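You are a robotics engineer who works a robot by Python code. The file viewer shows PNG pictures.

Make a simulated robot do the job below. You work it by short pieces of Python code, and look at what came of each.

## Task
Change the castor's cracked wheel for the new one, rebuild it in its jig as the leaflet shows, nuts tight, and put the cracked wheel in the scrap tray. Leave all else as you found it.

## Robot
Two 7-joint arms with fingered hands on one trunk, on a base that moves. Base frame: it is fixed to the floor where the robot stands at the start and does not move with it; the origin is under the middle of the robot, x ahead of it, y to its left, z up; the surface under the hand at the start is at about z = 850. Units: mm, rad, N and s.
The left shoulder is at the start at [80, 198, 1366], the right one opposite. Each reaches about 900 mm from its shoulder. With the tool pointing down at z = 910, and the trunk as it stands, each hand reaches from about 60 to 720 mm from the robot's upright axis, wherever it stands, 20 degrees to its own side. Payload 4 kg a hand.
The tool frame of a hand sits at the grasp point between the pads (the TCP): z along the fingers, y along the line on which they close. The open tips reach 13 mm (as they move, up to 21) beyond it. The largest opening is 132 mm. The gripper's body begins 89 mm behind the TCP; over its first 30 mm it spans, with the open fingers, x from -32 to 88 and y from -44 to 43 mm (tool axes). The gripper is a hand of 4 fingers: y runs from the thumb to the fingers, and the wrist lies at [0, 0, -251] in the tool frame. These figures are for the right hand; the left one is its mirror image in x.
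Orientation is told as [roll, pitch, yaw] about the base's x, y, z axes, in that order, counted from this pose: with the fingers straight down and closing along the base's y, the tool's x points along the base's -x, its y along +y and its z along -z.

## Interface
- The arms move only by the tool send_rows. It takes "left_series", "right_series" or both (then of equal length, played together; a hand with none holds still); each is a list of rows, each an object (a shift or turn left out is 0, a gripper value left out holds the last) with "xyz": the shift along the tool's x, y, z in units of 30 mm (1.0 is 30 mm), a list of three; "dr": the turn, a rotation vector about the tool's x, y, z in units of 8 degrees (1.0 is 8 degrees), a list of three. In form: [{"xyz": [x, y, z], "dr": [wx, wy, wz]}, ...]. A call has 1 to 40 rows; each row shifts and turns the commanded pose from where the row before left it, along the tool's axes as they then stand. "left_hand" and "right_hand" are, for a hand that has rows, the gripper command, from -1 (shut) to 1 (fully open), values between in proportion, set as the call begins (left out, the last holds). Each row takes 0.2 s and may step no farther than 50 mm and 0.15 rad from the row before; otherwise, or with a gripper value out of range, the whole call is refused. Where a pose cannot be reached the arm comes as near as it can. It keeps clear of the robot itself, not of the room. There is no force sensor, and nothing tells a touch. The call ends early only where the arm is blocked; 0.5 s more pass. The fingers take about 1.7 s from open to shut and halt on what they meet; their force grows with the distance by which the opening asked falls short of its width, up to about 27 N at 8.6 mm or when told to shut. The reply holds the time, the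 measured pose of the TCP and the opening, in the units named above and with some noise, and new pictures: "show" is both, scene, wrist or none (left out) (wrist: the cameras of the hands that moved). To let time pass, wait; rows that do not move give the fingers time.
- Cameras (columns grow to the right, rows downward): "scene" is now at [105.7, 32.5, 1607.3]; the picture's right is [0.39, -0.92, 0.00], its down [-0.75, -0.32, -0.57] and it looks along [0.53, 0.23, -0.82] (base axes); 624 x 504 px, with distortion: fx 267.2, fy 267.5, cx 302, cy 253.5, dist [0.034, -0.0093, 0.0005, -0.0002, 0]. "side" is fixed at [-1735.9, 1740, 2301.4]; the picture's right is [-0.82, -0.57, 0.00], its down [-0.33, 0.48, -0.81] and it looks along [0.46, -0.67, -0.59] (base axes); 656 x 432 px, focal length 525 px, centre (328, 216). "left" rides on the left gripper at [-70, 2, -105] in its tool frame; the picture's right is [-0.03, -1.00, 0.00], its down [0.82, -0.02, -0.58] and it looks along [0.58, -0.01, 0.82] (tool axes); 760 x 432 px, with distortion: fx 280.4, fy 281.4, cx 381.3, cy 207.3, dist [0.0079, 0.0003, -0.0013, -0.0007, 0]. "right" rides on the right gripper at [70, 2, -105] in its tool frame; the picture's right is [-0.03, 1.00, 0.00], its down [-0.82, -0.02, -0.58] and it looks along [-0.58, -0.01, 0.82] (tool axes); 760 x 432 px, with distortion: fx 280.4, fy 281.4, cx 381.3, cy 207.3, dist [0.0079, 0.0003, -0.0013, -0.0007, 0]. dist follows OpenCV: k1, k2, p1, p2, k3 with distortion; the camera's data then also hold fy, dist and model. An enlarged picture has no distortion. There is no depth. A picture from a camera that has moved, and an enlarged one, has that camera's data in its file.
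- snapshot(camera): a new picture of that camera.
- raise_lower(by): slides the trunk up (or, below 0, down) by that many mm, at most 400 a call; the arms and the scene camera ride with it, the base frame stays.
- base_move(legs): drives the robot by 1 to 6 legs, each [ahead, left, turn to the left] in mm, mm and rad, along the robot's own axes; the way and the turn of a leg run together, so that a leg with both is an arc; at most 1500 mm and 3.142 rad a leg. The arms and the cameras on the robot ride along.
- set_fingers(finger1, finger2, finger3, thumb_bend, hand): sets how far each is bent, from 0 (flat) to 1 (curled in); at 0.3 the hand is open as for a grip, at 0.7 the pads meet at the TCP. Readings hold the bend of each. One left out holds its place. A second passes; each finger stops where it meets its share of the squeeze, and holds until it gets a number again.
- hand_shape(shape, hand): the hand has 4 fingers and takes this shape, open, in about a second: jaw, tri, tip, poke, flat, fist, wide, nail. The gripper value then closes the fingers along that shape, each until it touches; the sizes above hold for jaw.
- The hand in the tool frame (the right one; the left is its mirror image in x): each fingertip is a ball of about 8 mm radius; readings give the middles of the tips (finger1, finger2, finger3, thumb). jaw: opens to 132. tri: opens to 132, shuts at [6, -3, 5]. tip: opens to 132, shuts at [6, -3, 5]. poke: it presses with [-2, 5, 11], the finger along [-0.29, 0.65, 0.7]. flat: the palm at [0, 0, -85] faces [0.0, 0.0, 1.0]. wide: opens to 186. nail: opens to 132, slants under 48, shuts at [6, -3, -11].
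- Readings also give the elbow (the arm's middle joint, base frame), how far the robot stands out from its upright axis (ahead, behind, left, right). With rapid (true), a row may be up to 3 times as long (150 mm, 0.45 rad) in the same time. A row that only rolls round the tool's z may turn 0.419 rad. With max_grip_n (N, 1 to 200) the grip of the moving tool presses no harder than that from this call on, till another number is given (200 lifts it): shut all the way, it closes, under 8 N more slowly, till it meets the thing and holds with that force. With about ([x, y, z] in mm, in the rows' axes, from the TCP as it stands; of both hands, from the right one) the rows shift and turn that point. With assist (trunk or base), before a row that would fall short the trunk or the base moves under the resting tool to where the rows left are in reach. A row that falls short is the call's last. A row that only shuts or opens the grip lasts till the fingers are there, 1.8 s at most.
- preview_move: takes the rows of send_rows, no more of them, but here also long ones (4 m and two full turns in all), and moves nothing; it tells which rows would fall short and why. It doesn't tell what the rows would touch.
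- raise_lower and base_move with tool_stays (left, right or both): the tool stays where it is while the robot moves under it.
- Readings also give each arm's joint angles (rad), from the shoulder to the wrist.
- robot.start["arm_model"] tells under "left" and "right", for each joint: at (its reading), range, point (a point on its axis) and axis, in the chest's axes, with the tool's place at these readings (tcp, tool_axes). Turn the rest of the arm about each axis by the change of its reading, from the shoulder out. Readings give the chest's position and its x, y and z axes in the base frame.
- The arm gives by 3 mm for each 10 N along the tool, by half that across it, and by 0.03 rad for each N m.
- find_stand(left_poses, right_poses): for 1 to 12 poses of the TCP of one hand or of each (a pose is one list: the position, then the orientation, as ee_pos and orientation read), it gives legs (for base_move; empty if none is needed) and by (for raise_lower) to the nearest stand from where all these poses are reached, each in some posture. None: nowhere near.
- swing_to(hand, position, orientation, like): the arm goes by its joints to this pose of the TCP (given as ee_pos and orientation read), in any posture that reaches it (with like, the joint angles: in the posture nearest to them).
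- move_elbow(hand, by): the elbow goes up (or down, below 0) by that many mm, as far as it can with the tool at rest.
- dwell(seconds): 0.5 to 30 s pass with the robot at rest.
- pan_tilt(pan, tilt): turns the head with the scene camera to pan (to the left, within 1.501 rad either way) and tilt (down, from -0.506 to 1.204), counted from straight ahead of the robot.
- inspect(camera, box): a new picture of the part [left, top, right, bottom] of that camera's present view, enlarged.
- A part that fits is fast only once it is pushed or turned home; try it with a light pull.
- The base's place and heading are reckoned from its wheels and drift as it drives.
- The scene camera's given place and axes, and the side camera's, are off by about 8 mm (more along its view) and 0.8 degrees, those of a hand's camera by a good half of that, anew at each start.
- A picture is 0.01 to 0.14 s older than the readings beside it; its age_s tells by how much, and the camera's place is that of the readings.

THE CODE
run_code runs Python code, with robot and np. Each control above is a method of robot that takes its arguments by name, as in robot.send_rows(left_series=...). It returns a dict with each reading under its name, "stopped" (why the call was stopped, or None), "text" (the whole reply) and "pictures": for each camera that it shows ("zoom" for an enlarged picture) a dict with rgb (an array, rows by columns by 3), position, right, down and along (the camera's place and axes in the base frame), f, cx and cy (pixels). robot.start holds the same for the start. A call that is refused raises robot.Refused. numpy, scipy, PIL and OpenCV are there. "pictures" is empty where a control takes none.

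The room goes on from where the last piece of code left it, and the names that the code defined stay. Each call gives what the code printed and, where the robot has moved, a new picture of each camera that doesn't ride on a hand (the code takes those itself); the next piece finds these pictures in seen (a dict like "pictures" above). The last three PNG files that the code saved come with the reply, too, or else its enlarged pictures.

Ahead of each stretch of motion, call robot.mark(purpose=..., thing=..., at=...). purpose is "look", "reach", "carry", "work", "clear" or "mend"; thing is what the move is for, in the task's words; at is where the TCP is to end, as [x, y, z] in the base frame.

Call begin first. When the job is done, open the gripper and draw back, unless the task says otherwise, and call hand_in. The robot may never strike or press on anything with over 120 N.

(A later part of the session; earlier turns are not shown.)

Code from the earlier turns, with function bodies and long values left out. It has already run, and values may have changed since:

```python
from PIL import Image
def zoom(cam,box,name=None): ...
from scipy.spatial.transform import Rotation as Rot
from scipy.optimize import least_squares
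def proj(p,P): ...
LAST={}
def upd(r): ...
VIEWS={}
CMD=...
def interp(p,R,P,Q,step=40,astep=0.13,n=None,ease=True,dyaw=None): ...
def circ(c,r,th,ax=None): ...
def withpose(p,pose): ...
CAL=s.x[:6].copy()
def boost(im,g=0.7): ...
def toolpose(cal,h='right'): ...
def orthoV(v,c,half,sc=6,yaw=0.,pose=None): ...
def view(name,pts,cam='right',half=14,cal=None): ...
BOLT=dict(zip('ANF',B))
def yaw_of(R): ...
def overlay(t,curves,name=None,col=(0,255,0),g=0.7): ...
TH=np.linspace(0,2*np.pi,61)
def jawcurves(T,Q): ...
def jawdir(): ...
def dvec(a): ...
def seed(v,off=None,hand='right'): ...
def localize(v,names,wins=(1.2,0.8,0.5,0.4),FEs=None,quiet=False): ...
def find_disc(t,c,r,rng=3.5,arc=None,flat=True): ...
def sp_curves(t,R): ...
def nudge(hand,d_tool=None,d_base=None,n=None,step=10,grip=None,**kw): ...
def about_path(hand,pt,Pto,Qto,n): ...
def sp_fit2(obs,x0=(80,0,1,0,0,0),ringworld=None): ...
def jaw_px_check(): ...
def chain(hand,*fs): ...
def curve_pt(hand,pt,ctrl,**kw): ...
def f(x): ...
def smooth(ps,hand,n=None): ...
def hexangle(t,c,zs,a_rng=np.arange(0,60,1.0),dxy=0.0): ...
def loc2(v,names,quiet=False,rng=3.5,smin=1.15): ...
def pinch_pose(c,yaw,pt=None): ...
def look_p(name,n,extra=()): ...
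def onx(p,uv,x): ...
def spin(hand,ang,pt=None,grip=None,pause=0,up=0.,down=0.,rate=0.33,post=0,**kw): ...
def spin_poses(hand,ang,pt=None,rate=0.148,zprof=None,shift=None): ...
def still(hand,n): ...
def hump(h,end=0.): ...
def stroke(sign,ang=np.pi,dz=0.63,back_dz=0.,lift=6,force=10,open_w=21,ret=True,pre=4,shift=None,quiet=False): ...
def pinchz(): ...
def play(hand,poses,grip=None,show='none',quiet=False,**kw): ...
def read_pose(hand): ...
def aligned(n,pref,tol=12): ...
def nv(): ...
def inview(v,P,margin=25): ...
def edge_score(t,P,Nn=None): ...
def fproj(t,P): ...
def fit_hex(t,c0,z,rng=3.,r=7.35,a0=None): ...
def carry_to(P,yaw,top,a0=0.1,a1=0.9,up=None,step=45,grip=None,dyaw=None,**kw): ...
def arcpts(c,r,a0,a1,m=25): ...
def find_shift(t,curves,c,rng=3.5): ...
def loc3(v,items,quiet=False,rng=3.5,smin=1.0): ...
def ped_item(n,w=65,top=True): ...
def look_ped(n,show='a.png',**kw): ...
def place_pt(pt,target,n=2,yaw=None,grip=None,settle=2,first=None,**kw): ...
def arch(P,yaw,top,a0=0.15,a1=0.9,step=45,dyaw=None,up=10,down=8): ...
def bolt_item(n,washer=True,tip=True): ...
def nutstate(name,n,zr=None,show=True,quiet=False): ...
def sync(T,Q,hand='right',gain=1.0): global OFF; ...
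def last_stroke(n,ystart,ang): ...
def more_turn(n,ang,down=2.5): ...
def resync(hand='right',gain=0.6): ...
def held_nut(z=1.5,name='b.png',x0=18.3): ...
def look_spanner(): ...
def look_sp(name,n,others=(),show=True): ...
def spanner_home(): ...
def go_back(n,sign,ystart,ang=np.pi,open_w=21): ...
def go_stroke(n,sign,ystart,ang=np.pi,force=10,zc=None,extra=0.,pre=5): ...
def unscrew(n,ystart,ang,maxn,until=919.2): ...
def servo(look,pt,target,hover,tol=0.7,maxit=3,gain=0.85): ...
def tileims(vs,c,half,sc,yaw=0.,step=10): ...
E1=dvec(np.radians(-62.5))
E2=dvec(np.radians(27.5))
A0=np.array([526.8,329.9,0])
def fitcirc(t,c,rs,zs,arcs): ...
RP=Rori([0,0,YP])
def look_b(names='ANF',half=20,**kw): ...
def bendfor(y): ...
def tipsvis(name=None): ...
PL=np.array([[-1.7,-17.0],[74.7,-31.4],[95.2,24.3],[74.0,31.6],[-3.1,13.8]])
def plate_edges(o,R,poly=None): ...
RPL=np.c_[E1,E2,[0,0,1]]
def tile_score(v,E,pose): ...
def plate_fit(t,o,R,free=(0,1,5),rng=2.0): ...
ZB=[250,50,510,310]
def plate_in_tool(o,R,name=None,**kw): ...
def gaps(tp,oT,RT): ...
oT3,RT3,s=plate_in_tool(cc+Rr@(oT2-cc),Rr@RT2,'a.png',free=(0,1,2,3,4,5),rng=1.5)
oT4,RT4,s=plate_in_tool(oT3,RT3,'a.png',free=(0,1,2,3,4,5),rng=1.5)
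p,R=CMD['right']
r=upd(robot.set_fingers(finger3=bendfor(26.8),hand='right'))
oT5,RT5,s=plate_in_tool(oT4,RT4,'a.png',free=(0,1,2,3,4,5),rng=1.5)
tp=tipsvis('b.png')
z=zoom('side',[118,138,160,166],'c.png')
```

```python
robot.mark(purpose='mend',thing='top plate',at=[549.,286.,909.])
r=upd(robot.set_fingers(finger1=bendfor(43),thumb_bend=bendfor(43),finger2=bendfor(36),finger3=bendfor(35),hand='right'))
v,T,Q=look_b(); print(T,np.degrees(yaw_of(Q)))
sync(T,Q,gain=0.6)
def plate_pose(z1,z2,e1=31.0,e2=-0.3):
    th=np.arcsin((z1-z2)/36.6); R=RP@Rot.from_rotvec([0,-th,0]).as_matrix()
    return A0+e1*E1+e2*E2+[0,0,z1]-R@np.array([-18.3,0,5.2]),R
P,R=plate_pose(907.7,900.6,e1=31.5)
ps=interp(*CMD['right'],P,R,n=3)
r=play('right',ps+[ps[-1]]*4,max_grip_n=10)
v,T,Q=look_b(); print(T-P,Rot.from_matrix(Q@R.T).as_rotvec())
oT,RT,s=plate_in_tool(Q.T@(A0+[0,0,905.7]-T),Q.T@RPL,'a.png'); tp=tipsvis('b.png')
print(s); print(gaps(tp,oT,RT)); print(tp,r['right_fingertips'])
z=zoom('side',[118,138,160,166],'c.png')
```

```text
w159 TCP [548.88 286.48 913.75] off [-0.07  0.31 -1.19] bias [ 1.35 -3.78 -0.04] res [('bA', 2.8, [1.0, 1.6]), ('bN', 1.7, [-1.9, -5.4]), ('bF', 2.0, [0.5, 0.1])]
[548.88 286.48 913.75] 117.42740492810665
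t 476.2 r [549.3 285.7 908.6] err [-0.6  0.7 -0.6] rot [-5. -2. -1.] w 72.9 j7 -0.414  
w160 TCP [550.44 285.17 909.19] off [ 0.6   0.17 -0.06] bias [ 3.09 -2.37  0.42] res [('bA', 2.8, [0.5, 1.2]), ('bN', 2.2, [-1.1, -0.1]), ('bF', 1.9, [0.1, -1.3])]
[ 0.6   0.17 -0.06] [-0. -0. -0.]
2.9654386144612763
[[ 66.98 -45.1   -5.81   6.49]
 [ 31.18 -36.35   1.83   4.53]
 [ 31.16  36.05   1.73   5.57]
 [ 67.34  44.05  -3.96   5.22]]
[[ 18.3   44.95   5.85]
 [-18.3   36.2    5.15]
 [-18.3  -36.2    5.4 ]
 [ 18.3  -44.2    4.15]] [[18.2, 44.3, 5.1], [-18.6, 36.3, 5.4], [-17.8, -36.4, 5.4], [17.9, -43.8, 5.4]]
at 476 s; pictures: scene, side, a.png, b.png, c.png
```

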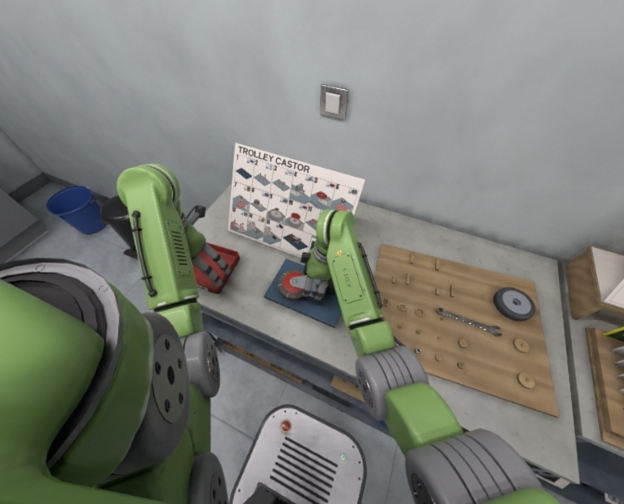

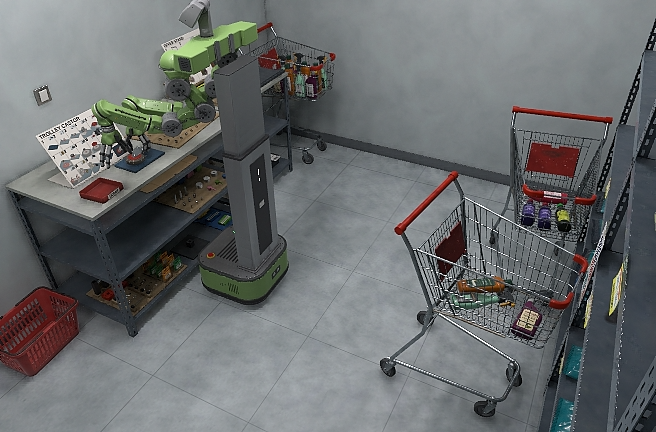

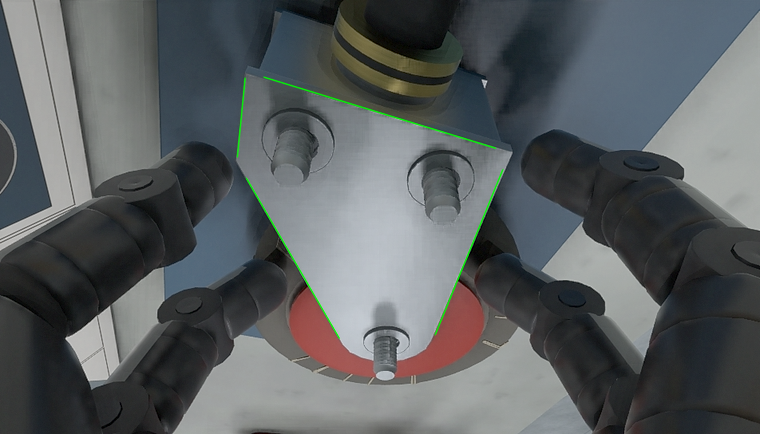

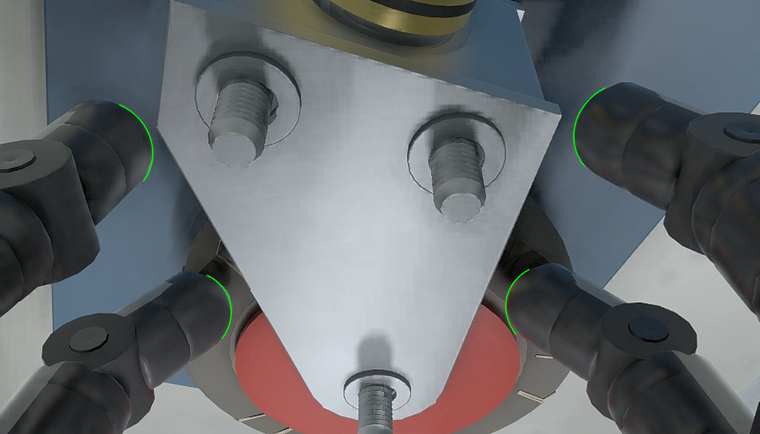

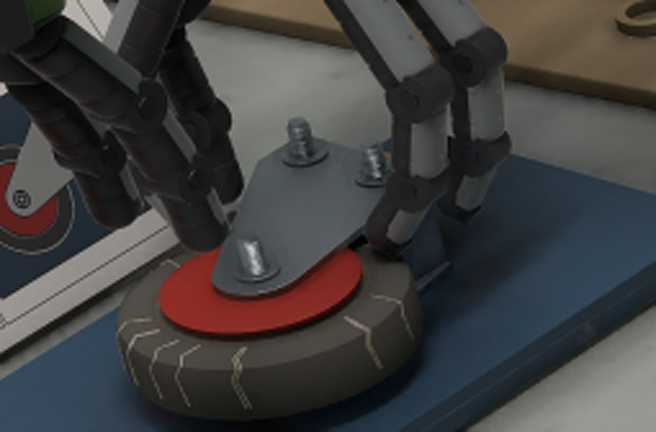

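```python
r=upd(robot.set_fingers(finger1=bendfor(33.9),thumb_bend=bendfor(34.0),hand='right'))
print(r['time_s'],r['right_ee_pos'],r['right_fingertips'],r['right_grip_width'])
zB=zoom('right',[230,95,540,271],'b.png')
P1,R1=plate_pose(908.0,907.8,e1=31.0)
robot.mark(purpose='carry',thing='top plate',at=P1.tolist())
ps=interp(*CMD['right'],P1,R1,n=5)
r=play('right',ps+[ps[-1]]*2); print(r['right_fingertips'])
zA=zoom('right',ZB,'a.png'); z=zoom('side',[118,138,160,166],'c.png')
```

```text
477.2 [548.0, 288.4, 909.0] [[17.8, 36.8, 4.7], [-18.6, 36.3, 5.4], [-17.8, -36.4, 5.4], [18.6, -33.4, 6.7]] 56.0
t 479.1 r [549.4 287.9 914.6] err [0.1 1.9 1.5] rot [-6. -5.  2.] w 56.0 j7 -0.422  
[[17.8, 34.8, 5.0], [-18.6, 36.3, 5.4], [-17.8, -36.4, 5.4], [17.7, -34.9, 5.4]]
at 480 s; pictures: scene, side, b.png, a.png, c.png
```

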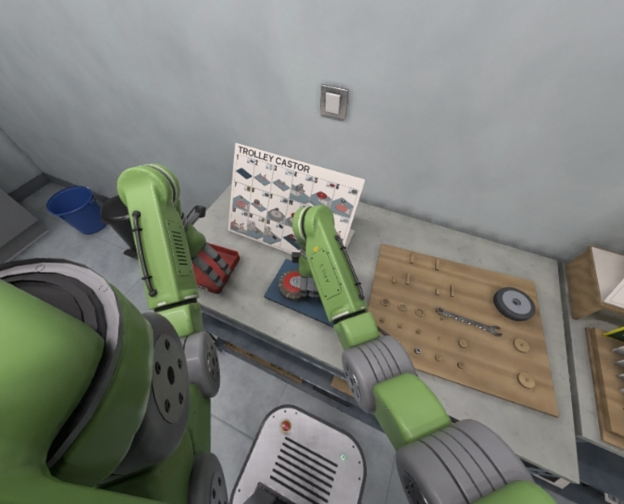

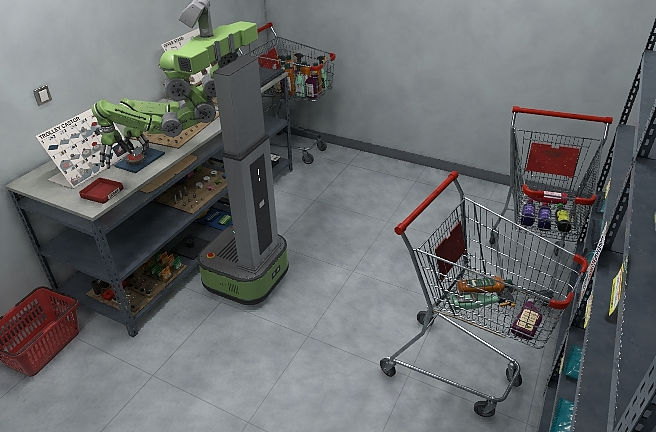

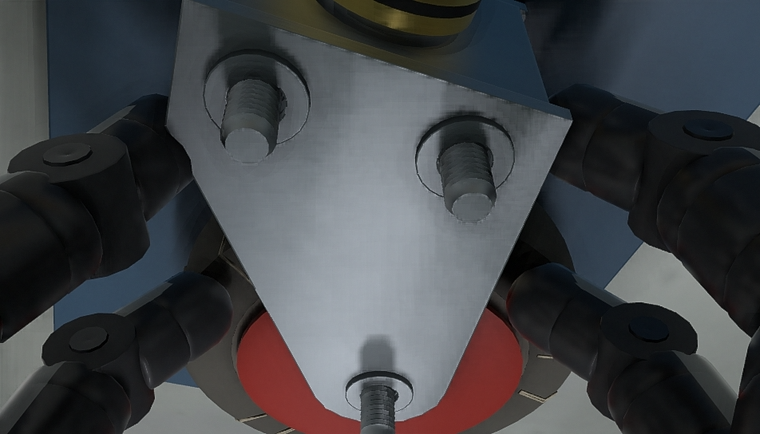

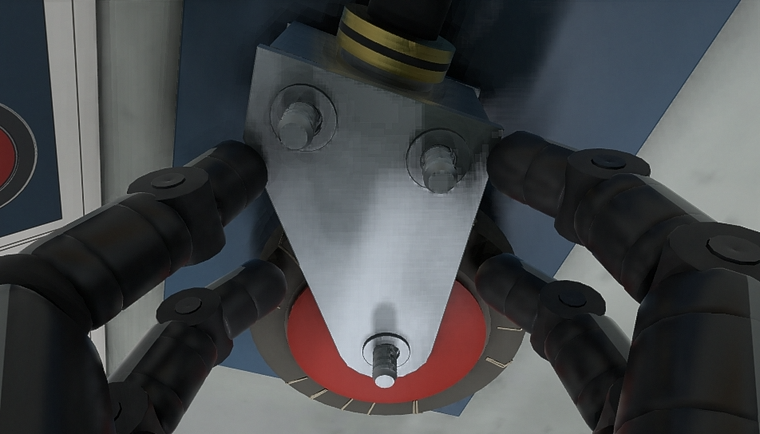

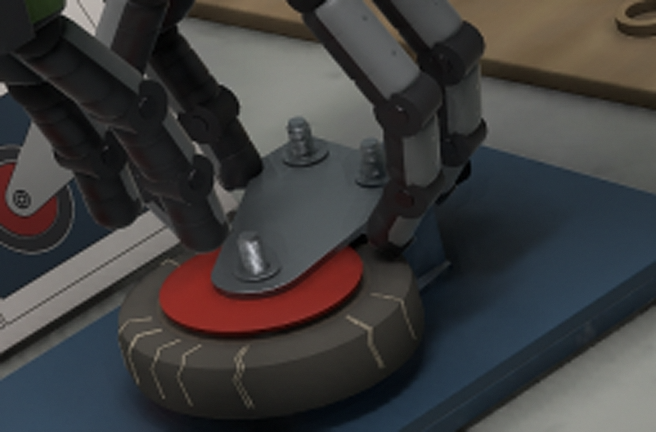

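```python
print([(k,VIEWS[k]['read']['right_grip_width'],VIEWS[k]['read']['right_fingertips'][0][1],VIEWS[k]['read']['right_fingertips'][3][1]) for k in VIEWS if VIEWS[k]['read']['right_grip_width']<14][:60])
vN=nv(); view(vN,[BOLT['A'],BOLT['N'],BOLT['F'],A0+85*E1+[0,0,903]],half=22); loc3(vN,[bolt_item(n) for n in 'ANF'],rng=4.5)
ims=[boost(orthoV(v,[*(A0+78*E1)[:2],905.7],38,sc=9,yaw=np.radians(98.2)),0.55)[100:560] for v in ['w152','w155','w157','w159','w160',vN]]
Image.fromarray(np.vstack([np.hstack(ims[0:2]),np.hstack(ims[2:4]),np.hstack(ims[4:6])])).save('a.png')
```

```text
[('v7', 3.9, 7.0, -6.2), ('v8', 3.9, 7.0, -6.2), ('v9', 4.1, 7.0, -6.2), ('v10', 4.1, 7.0, -6.2), ('v11', 4.1, 7.0, -6.2), ('v12', 4.1, 7.0, -6.2), ('v13', 4.1, 7.0, -6.2), ('v14', 0.1, 5.2, -4.0), ('v17', 11.3, 12.5, -10.9), ('v18', 11.3, 12.5, -10.9), ('v19', 11.2, 12.5, -10.9), ('v20', 11.3, 12.5, -10.9), ('v21', 11.4, 12.5, -10.4), ('v22', 11.4, 12.5, -10.4), ('v23', 11.4, 12.5, -10.4), ('v24', 4.9, 6.0, -0.7), ('v25', 0.2, 8.0, -4.9), ('v26', 0.2, 4.6, -4.5), ('v29', 10.2, 15.9, -14.3), ('v30', 4.7, 9.1, -8.3), ('w104', 7.3, 11.5, -12.6), ('w105', 7.3, 11.5, -12.6), ('w106', 7.3, 11.5, -12.6), ('w107', 7.3, 11.5, -12.6), ('w108', 7.3, 11.5, -12.6), ('w109', 7.3, 11.5, -12.6), ('w125', 5.5, 10.1, -13.5), ('w126', 5.9, 10.5, -13.5), ('w135', 5.4, 7.7, -7.3), ('w136', 5.4, 7.7, -7.3), ('w137', 5.4, 7.7, -7.3), ('w138', 5.4, 7.7, -7.3), ('w139', 5.4, 7.7, -7.3), ('w149', 7.6, 10.9, -14.4), ('w150', 7.6, 10.9, -14.4), ('w151', 7.6, 10.9, -14.4)]
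w161 TCP [549.36 286.45 912.87] off [ 0.05  0.45 -0.23] bias [ 0.94 -3.13 -0.82] res [('bA', 2.8, [0.5, 1.0]), ('bN', 1.9, [-1.0, -5.0]), ('bF', 2.0, [0.5, 0.3])]
at 480 s; pictures: a.png
```

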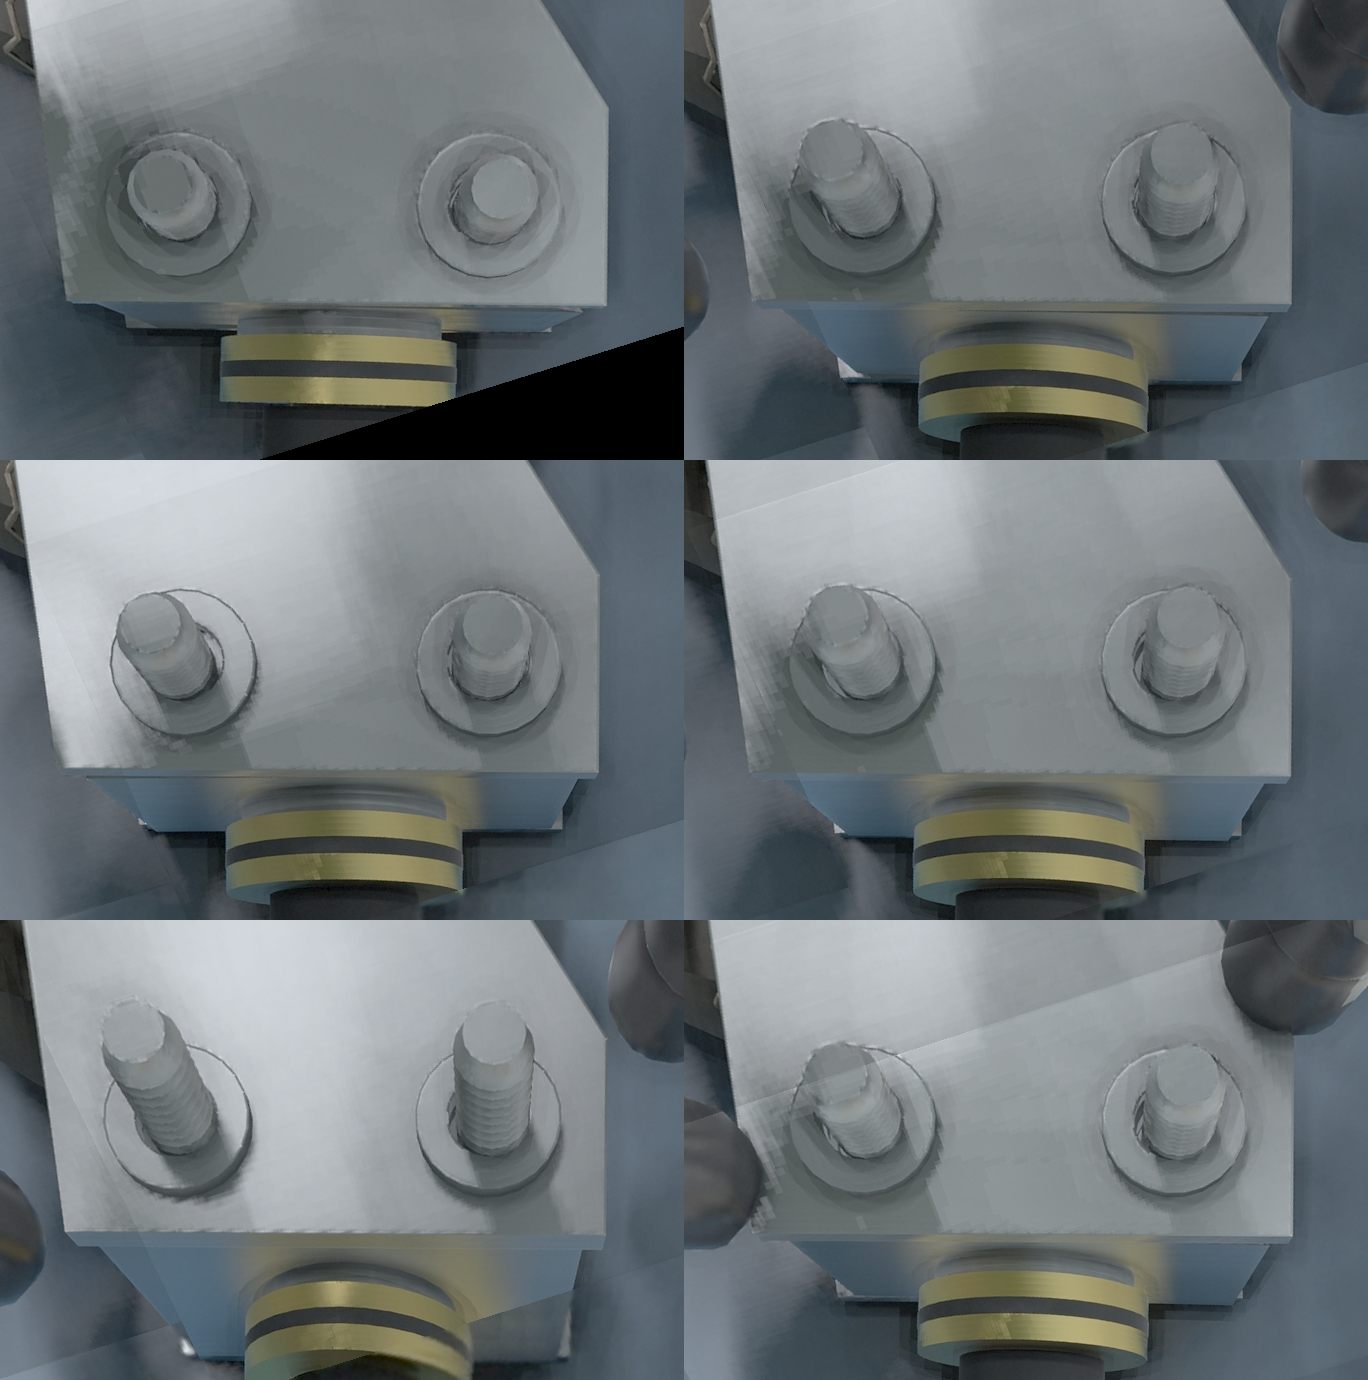

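```python
robot.mark(purpose='mend',thing='top plate',at=[549.,286.,909.])
r=upd(robot.set_fingers(finger1=bendfor(42),thumb_bend=bendfor(42),hand='right'))
P,R=plate_pose(907.7,901.0,e1=30.5,e2=-0.9)
ps=interp(*CMD['right'],P,R,n=3)
r=play('right',ps+[ps[-1]]*4,max_grip_n=14)
v,T,Q=look_b(); print(T-P,Rot.from_matrix(Q@R.T).as_rotvec())
oT,RT,s=plate_in_tool(Q.T@(A0+[0,0,905.7]-T),Q.T@RPL,'a.png'); tp=tipsvis('b.png')
print(s); print(gaps(tp,oT,RT)); print(tp,r['right_fingertips'])
r=upd(robot.set_fingers(finger1=bendfor(29),thumb_bend=bendfor(29),hand='right'))
print(r['time_s'],r['right_ee_pos'],r['right_fingertips'],r['right_grip_width'])
r=upd(robot.dwell(seconds=0.5))
print(r['time_s'],r['right_ee_pos'],r['right_fingertips'],r['right_grip_width'])
zB=zoom('right',[230,95,540,271],'b.png'); z=zoom('side',[118,138,160,166],'c.png')
```

```text
t 482.3 r [549.  287.  909.5] err [0.1 1.4 0. ] rot [-3.  3.  1.] w 69.4 j7 -0.419  
w162 TCP [549.68 284.74 909.83] off [ 0.85 -0.89  0.37] bias [ 2.09 -4.57 -0.31] res [('bA', 2.8, [-0.7, 0.0]), ('bN', 2.2, [1.3, 0.7]), ('bF', 1.9, [-0.4, -1.2])]
[ 0.85 -0.89  0.37] [0. 0. 0.]
3.00664544981788
[[ 67.05 -44.19  -4.54   5.59]
 [ 30.99 -37.54   1.73   5.73]
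 [ 31.17  35.46   2.14   4.99]
 [ 67.21  41.76  -4.29   3.02]]
[[ 18.3   43.1    5.45]
 [-18.3   36.5    5.9 ]
 [-18.3  -36.5    5.4 ]
 [ 18.3  -42.85   5.1 ]] [[17.7, 42.0, 4.7], [-18.6, 36.3, 5.4], [-17.8, -36.4, 5.4], [17.7, -42.0, 4.6]]
484.3 [547.7, 289.2, 911.1] [[18.4, 31.3, 4.3], [-18.6, 36.3, 5.4], [-17.8, -36.4, 5.4], [18.2, -32.0, 6.1]] 47.6
485.1 [547.9, 288.9, 910.1] [[18.3, 30.4, 5.2], [-18.6, 36.3, 5.4], [-17.8, -36.4, 5.4], [19.0, -30.1, 6.0]] 45.2
at 486 s; pictures: scene, side, a.png, b.png, c.png
```

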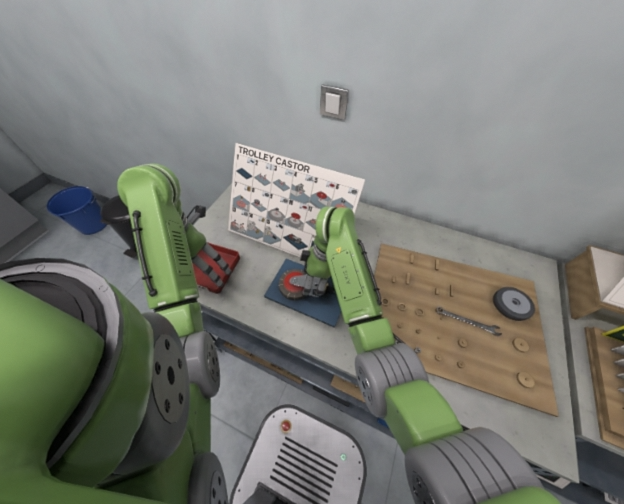

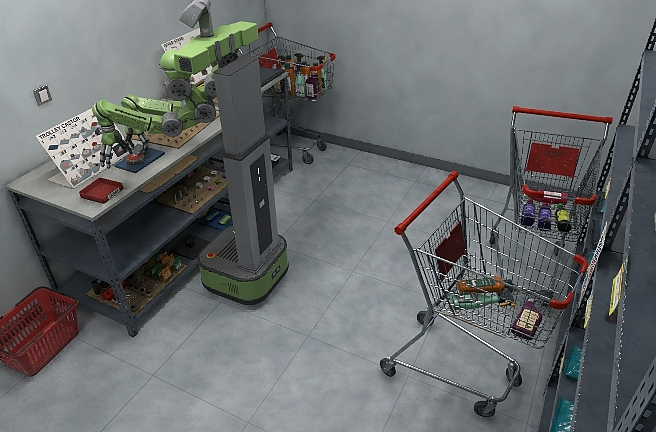

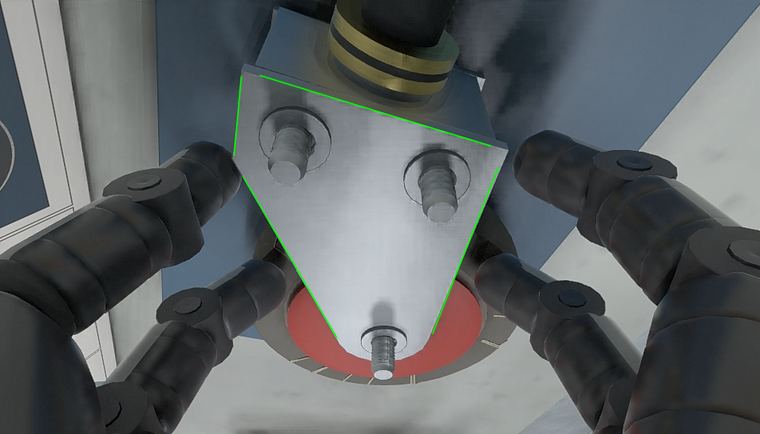

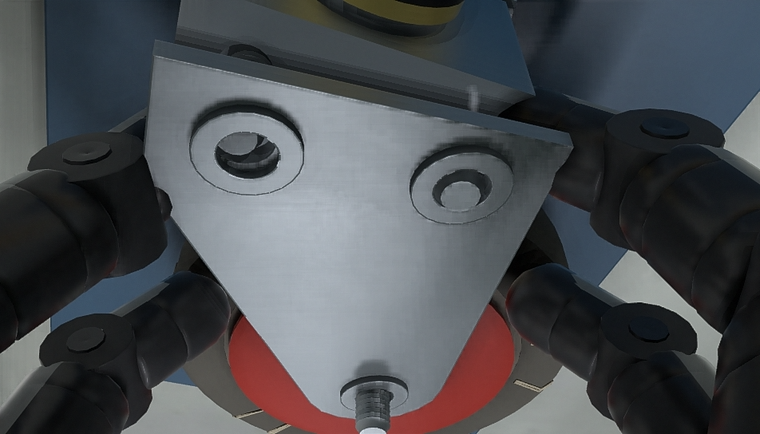

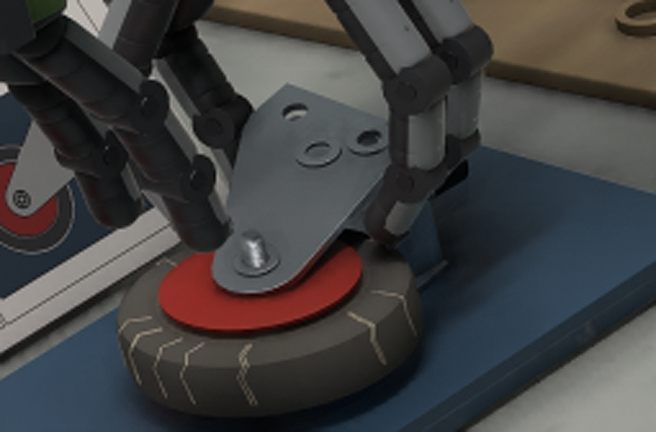

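```python
zA=zoom('right',ZB,'a.png'); z=zoom('side',[118,138,160,166],'c.png'); z=zoom('scene',[275,265,335,314],'b.png')
```

```text
at 492 s; pictures: a.png, c.png, b.png
```

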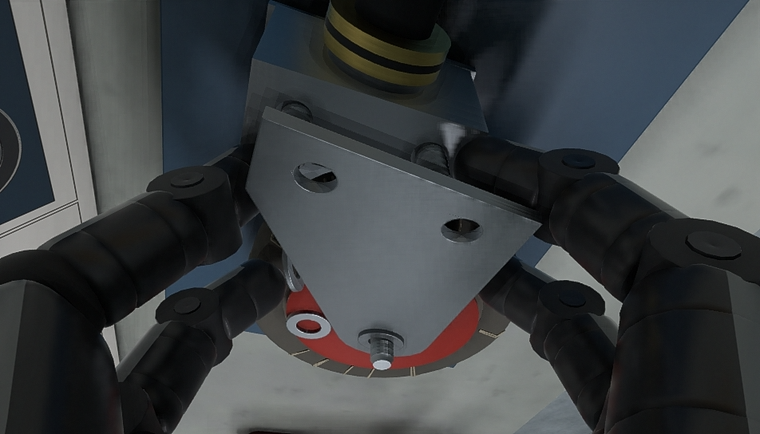

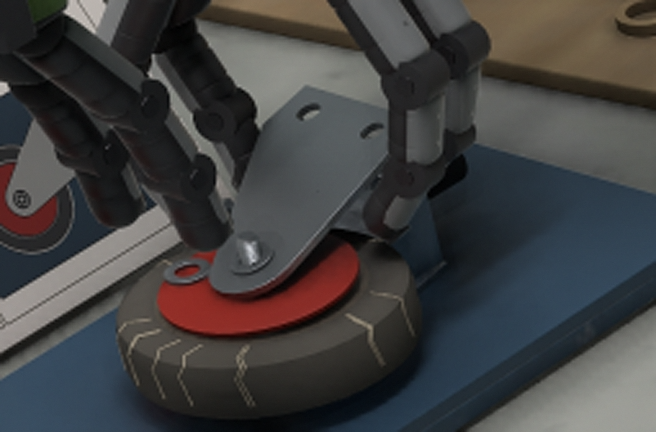

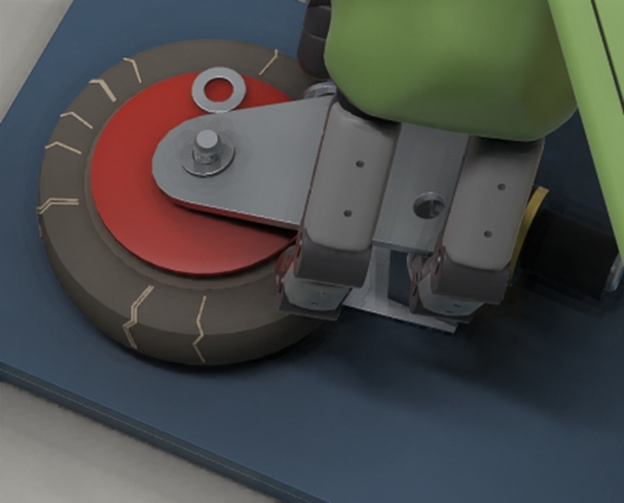

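```python
z=zoom('right',[265,170,392,242]); Image.fromarray(boost(z['rgb'],0.55)).save('a.png')
z=zoom('right',[300,90,500,204]); Image.fromarray(boost(z['rgb'],0.55)).save('c.png')
z=zoom('scene',[285,268,315,292],'b.png')
```

```text
at 496 s; pictures: a.png, c.png, b.png
```

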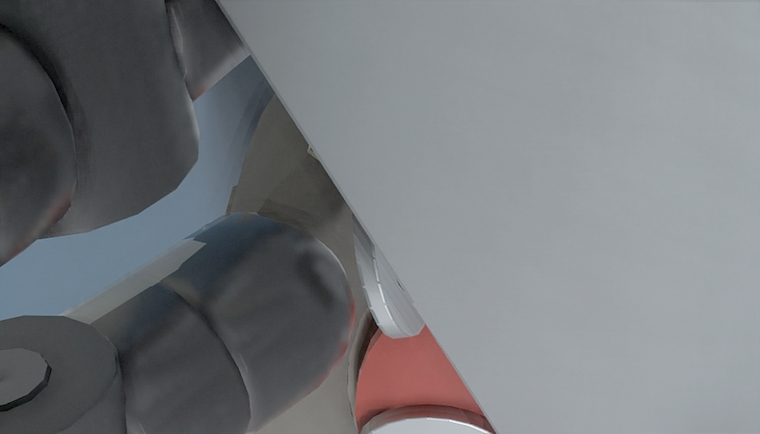

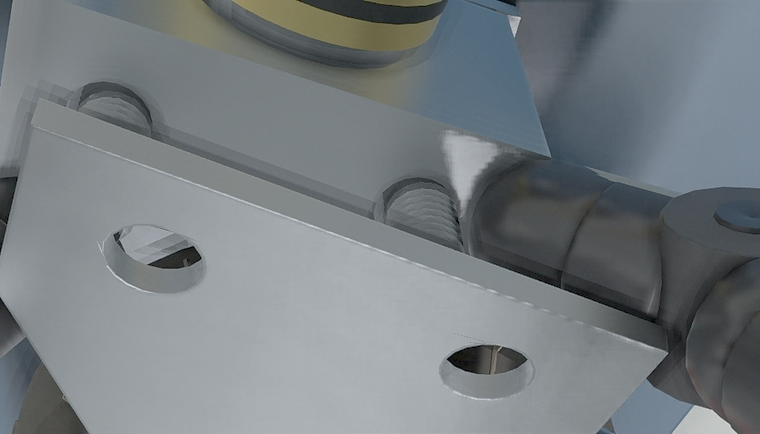

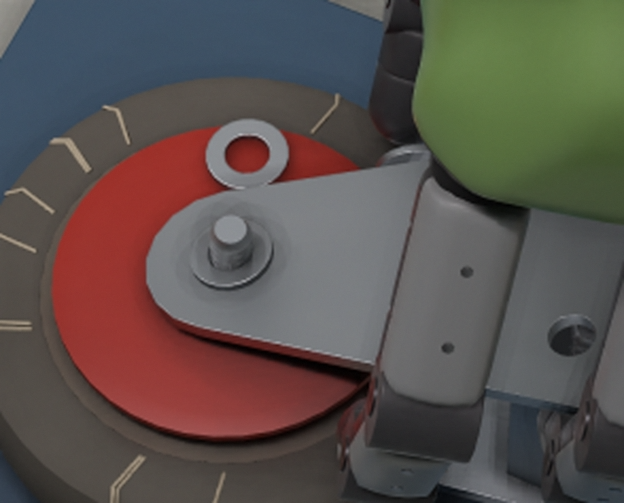

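```python
r=upd(robot.dwell(seconds=0.5))
print(r['time_s'],r['right_ee_pos'],r['right_orientation'],r['right_fingertips'],r['right_grip_width'],r['right_bend'])
zA=zoom('right',ZB); t=withpose(zA,toolpose(CAL))
Image.fromarray(boost(zA['rgb'],0.6)).resize((1520,868),Image.BICUBIC).save('a.png')
z=zoom('side',[118,138,160,166],'c.png')
```

```text
496.7 [547.9, 287.7, 913.4] [0.009, -0.181, 2.049] [[18.8, 26.1, 2.4], [-18.6, 36.3, 5.4], [-17.8, -36.4, 5.4], [18.8, -28.9, 5.7]] 41.0 [0.59, 0.53, 0.53, 0.59]
at 499 s; pictures: scene, side, a.png, c.png
```

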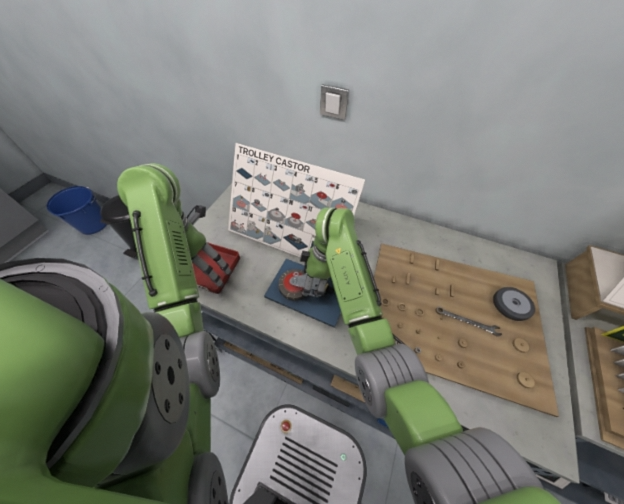

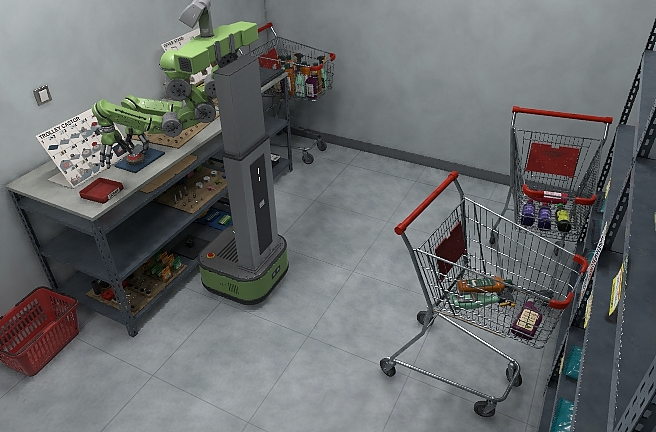

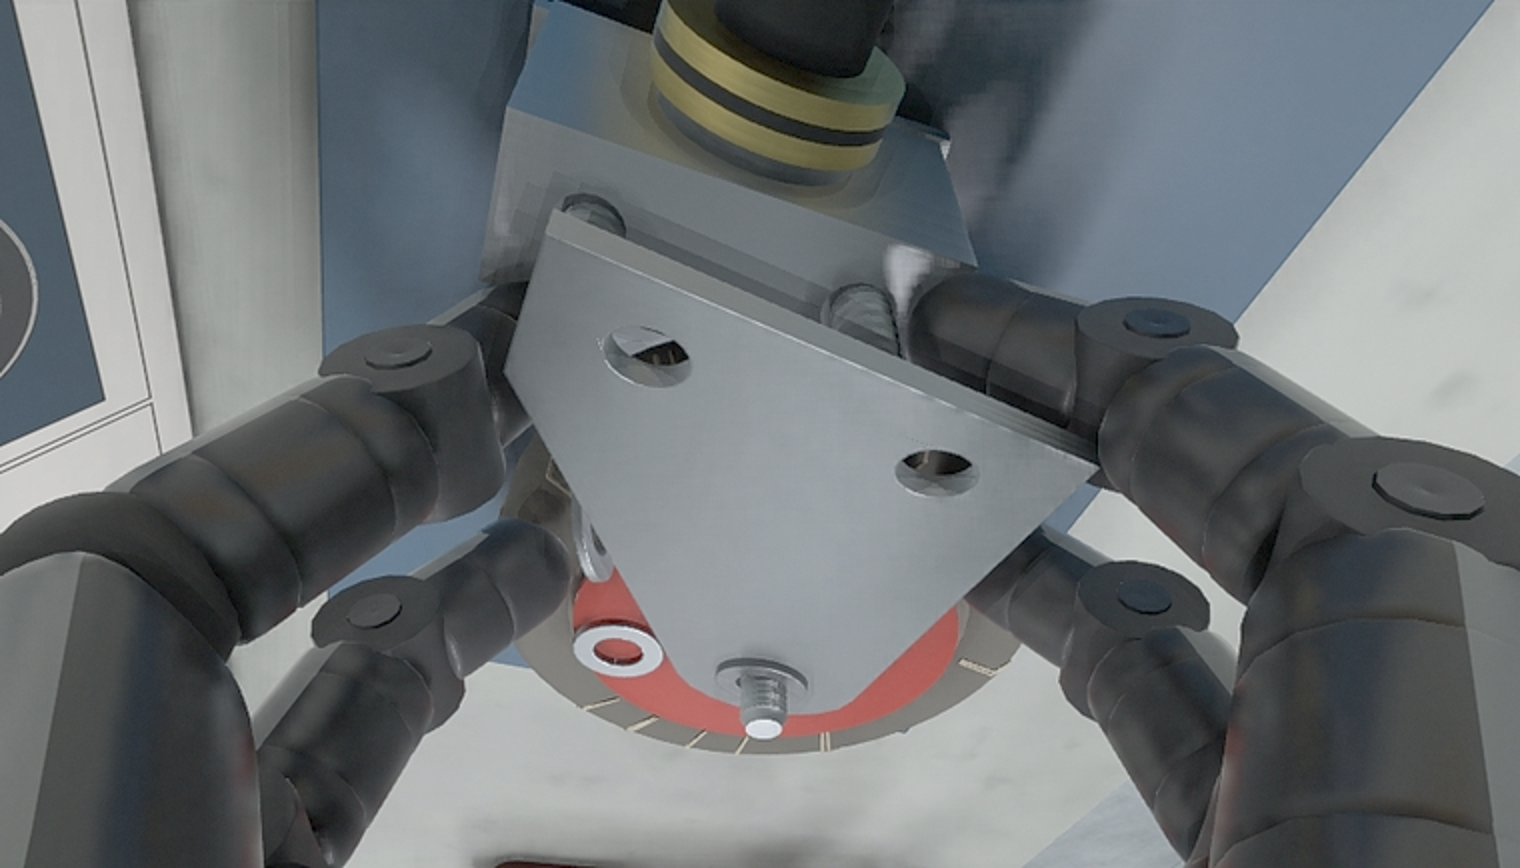

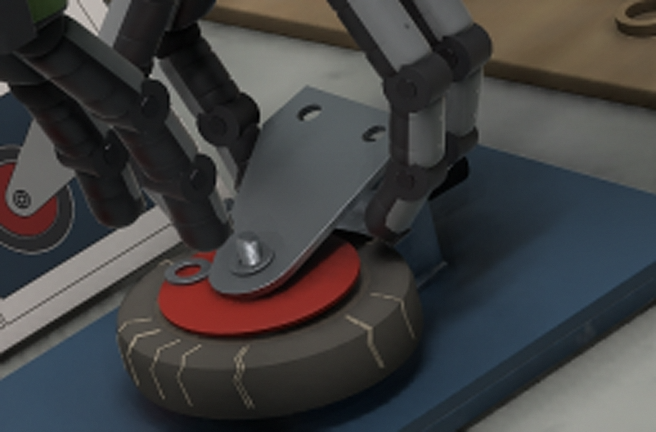

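```python
HOL=np.array([[0.6,-1.15],[68.6,-15.4],[79.6,16.7]])
obj=np.array([[*PL[2],0],[*PL[3],0],[*PL[1],0],[*HOL[2],0],[*HOL[1],0],[*PL[0],0],[*PL[4],0]]); px=np.array([[550,232],[508,372],[1093,466],[648,357],[937,474],[853,703],[678,683]])/2-0.25
def pnp(t,obj,px,o,R,w=None):
    w=np.ones(len(obj)) if w is None else np.array(w)
    f=lambda x:((proj(t,o+x[:3]+obj@(Rot.from_rotvec(x[3:]/50).as_matrix()@R).T)-px)*w[:,None]).ravel()
    s=least_squares(f,np.zeros(6)); return o+s.x[:3],Rot.from_rotvec(s.x[3:]/50).as_matrix()@R,s.fun.reshape(-1,2)
o6,R6,res=pnp(t,obj,px,oT,Rot.from_rotvec([0,np.radians(17),0]).as_matrix()@RT,w=[1,1,1,1,1,.4,.4]); print(res.round(1))
T,Q=read_pose('right'); T=T+np.array([0.6,-2.0,0.2])
print('plate origin',T+Q@o6,'axes in plate-home frame\n',RPL.T@Q@R6)
tp=np.array(LAST['right_fingertips']); print('tips in plate frame\n',(tp-o6)@R6); print('tips in home frame\n',(T+tp@Q.T-A0)@RPL)
print('holes in home frame\n',(T+(o6+np.c_[HOL,[0,0,0]]@R6.T)@Q.T-A0)@RPL)
overlay(t,list(plate_edges(o6,R6))+[o6+circ([*h,0],4.5,TH)@R6.T for h in HOL],'a.png')
```

```text
[[ 1.1 -1.7]
 [ 1.   0.7]
 [ 1.6 -0.2]
 [-1.8  2. ]
 [-2.1 -0.2]
 [ 0.  -0. ]
 [ 0.3 -1.4]]
plate origin [527.77 329.41 908.99] axes in plate-home frame
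 [[ 0.97  0.13 -0.2 ]
 [-0.1   0.98  0.16]
 [ 0.22 -0.14  0.97]]
tips in plate frame
 [[ 69.57 -17.84 -19.66]
 [ 35.19 -33.25 -10.05]
 [ 28.59  38.34   0.82]
 [ 62.74  36.56 -14.23]]
tips in home frame
 [[ 70.03 -26.96 907.69]
 [ 32.7  -37.12 911.56]
 [ 33.5   35.57 910.77]
 [ 69.45  28.01 903.96]]
holes in home frame
 [[  1.31  -0.56 909.28]
 [ 65.45 -21.28 926.13]
 [ 80.34   9.14 924.12]]
at 499 s; pictures: a.png
```

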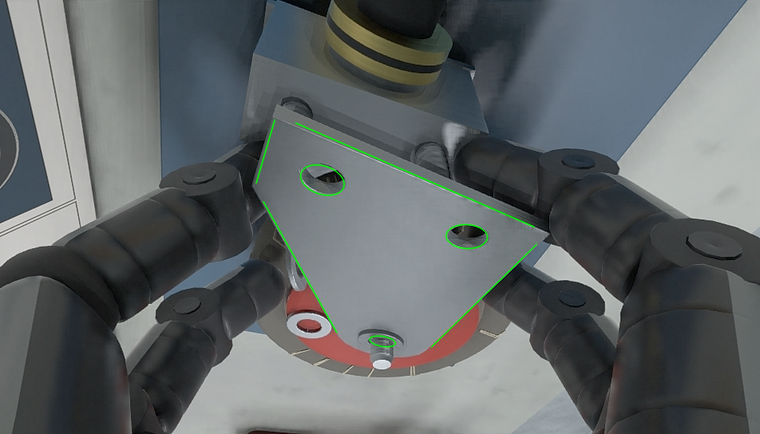

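```python
robot.mark(purpose='mend',thing='top plate',at=[546.,285.,915.])
p,R=CMD['right']
r=play('right',[(p+[0,0,3],R),(p+[0,0,4.5],R)],quiet=False); print(r['right_fingertips'])
r=upd(robot.set_fingers(finger1=bendfor(48),thumb_bend=bendfor(40),finger2=bendfor(40),hand='right'))
print(r['time_s'],r['right_ee_pos'],r['right_fingertips'],r['right_grip_width'])
zA=zoom('right',ZB); t=withpose(zA,toolpose(CAL))
Image.fromarray(boost(zA['rgb'],0.6)).resize((1520,868),Image.BICUBIC).save('a.png')
z=zoom('side',[118,138,160,166],'c.png')
```

```text
t 499.9 r [548.9 286.2 915.8] err [0.  0.6 1.8] rot [-7.  3.  0.] w 40.7 j7 -0.431  
[[18.1, 26.2, 3.8], [-18.6, 36.3, 5.4], [-17.8, -36.4, 5.4], [17.8, -29.1, 4.8]]
501.1 [547.9, 287.7, 914.5] [[17.8, 46.6, 6.9], [-18.4, 41.0, 5.1], [-17.8, -36.4, 5.4], [18.4, -41.7, 4.2]] 72.4
at 501 s; pictures: scene, side, a.png, c.png
```

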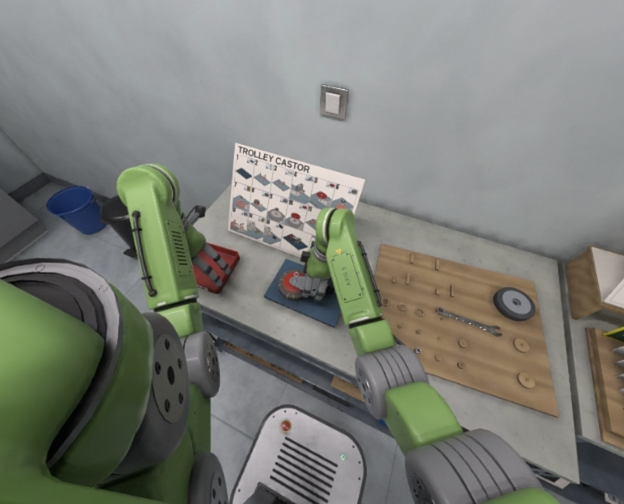

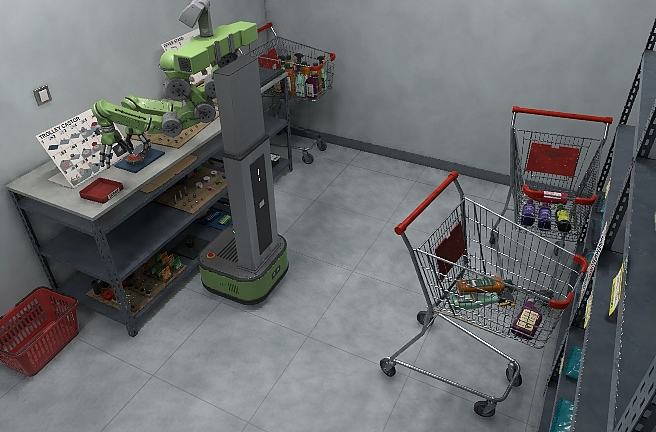

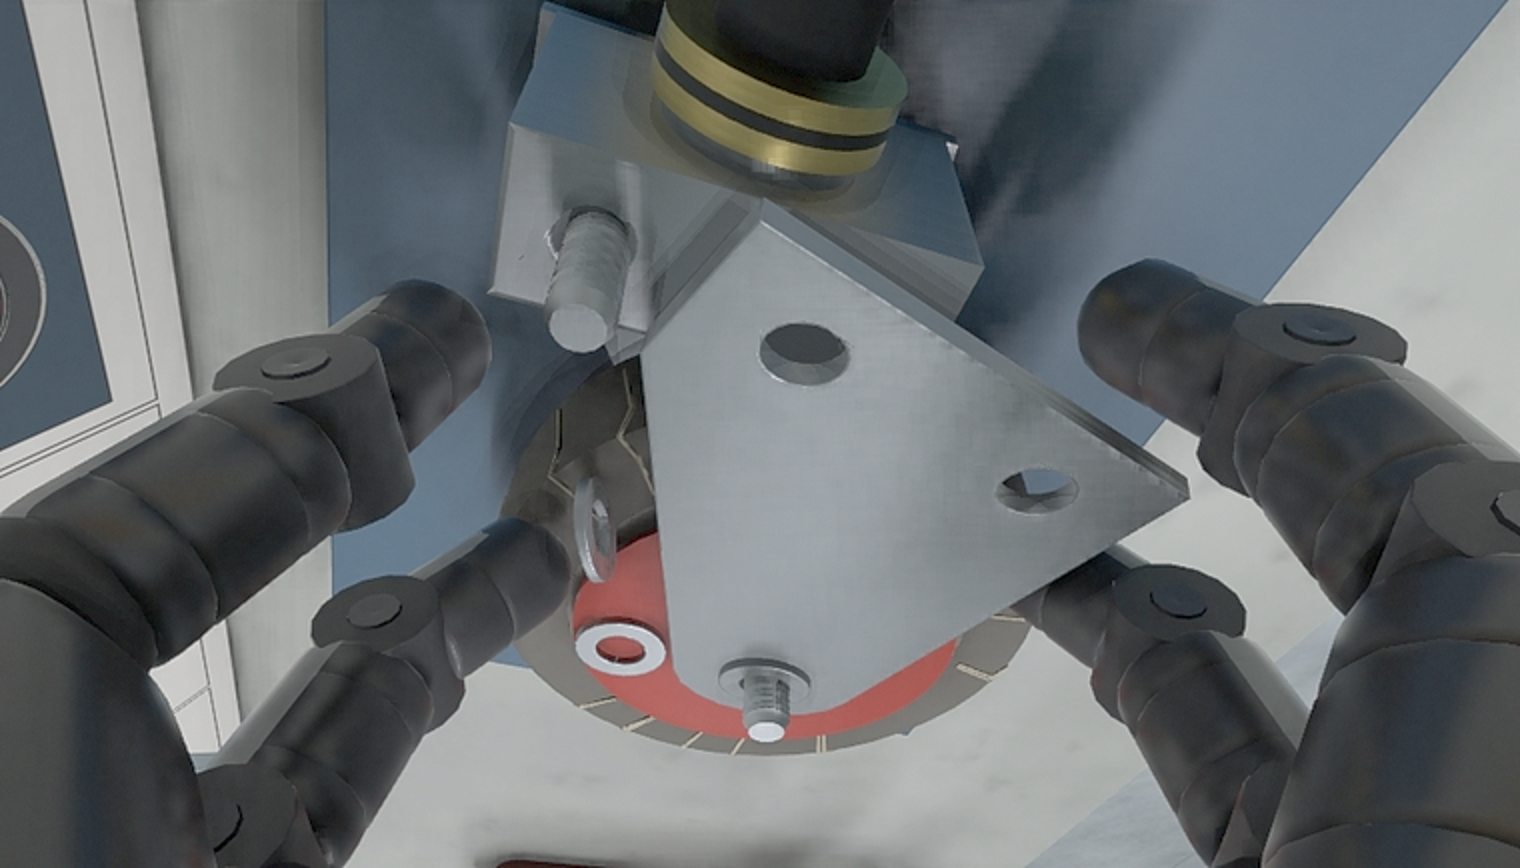

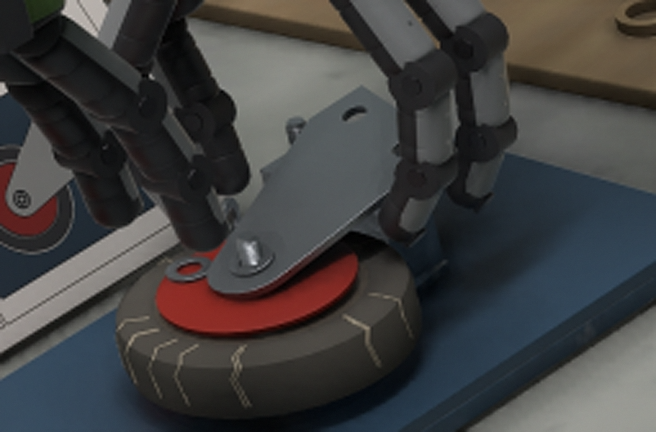

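```python
px=np.array([[765,220],[641,352],[1187,497],[805,353],[1037,490],[853,703],[678,680]])/2-0.25
o7,R7,res=pnp(t,obj,px,o6,R6,w=[1,1,1,1,1,.3,.3]); print(res.round(1))
v=nv(); view(v,[BOLT['A'],BOLT['F'],A0+[0,0,903]+25*E2+15*E1],half=22); T,Q=loc3(v,[bolt_item(n,washer=False) for n in 'AF'],rng=3.5)
def plate_report(o,R,T,Q):
    print('plate origin',(T+Q@o-A0)@RPL,'axes in home frame\n',RPL.T@Q@R)
    tp=np.array(LAST['right_fingertips']); print('tips in plate frame\n',(tp-o)@R); print('tips in home frame\n',(T+tp@Q.T-A0)@RPL)
    print('bolt tips in plate frame\n',((np.array([BOLT[n] for n in 'ANF'])-T)@Q-o)@R)
plate_report(o7,R7,T,Q)
overlay(t,list(plate_edges(o7,R7))+[o7+circ([*h,0],4.5,TH)@R7.T for h in HOL],'a.png')
z=zoom('scene',[275,265,335,314],'b.png')
```

```text
[[ 0.9 -1.8]
 [ 2.3  0.9]
 [ 1.4 -0.5]
 [-3.3  1.8]
 [-1.3  0.3]
 [-0.9 -0.2]
 [-0.1 -1.8]]
w163 TCP [549.58 285.29 912.94] off [ 0.75 -0.34 -1.02] bias [ 1.46 -2.29 -0.45] res [('bA', 2.8, [-0.0, 0.4]), ('bF', 2.5, [-0.2, -0.6])]
plate origin [ -0.76   0.96 908.  ] axes in home frame
 [[ 0.93  0.31 -0.19]
 [-0.29  0.95  0.12]
 [ 0.21 -0.06  0.98]]
tips in plate frame
 [[ 75.5  -24.68 -23.06]
 [ 42.74 -30.69  -7.71]
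 [ 20.63  43.     0.79]
 [ 51.36  59.37 -10.52]]
tips in home frame
 [[ 66.45 -46.99 903.12]
 [ 31.16 -41.44 911.42]
 [ 31.52  35.96 910.7 ]
 [ 67.33  41.32 905.31]]
bolt tips in plate frame
 [[ 3.93 -1.82 10.82]
 [71.62  5.01 -3.65]
 [72.89 38.93 -1.92]]
at 501 s; pictures: a.png, b.png
```

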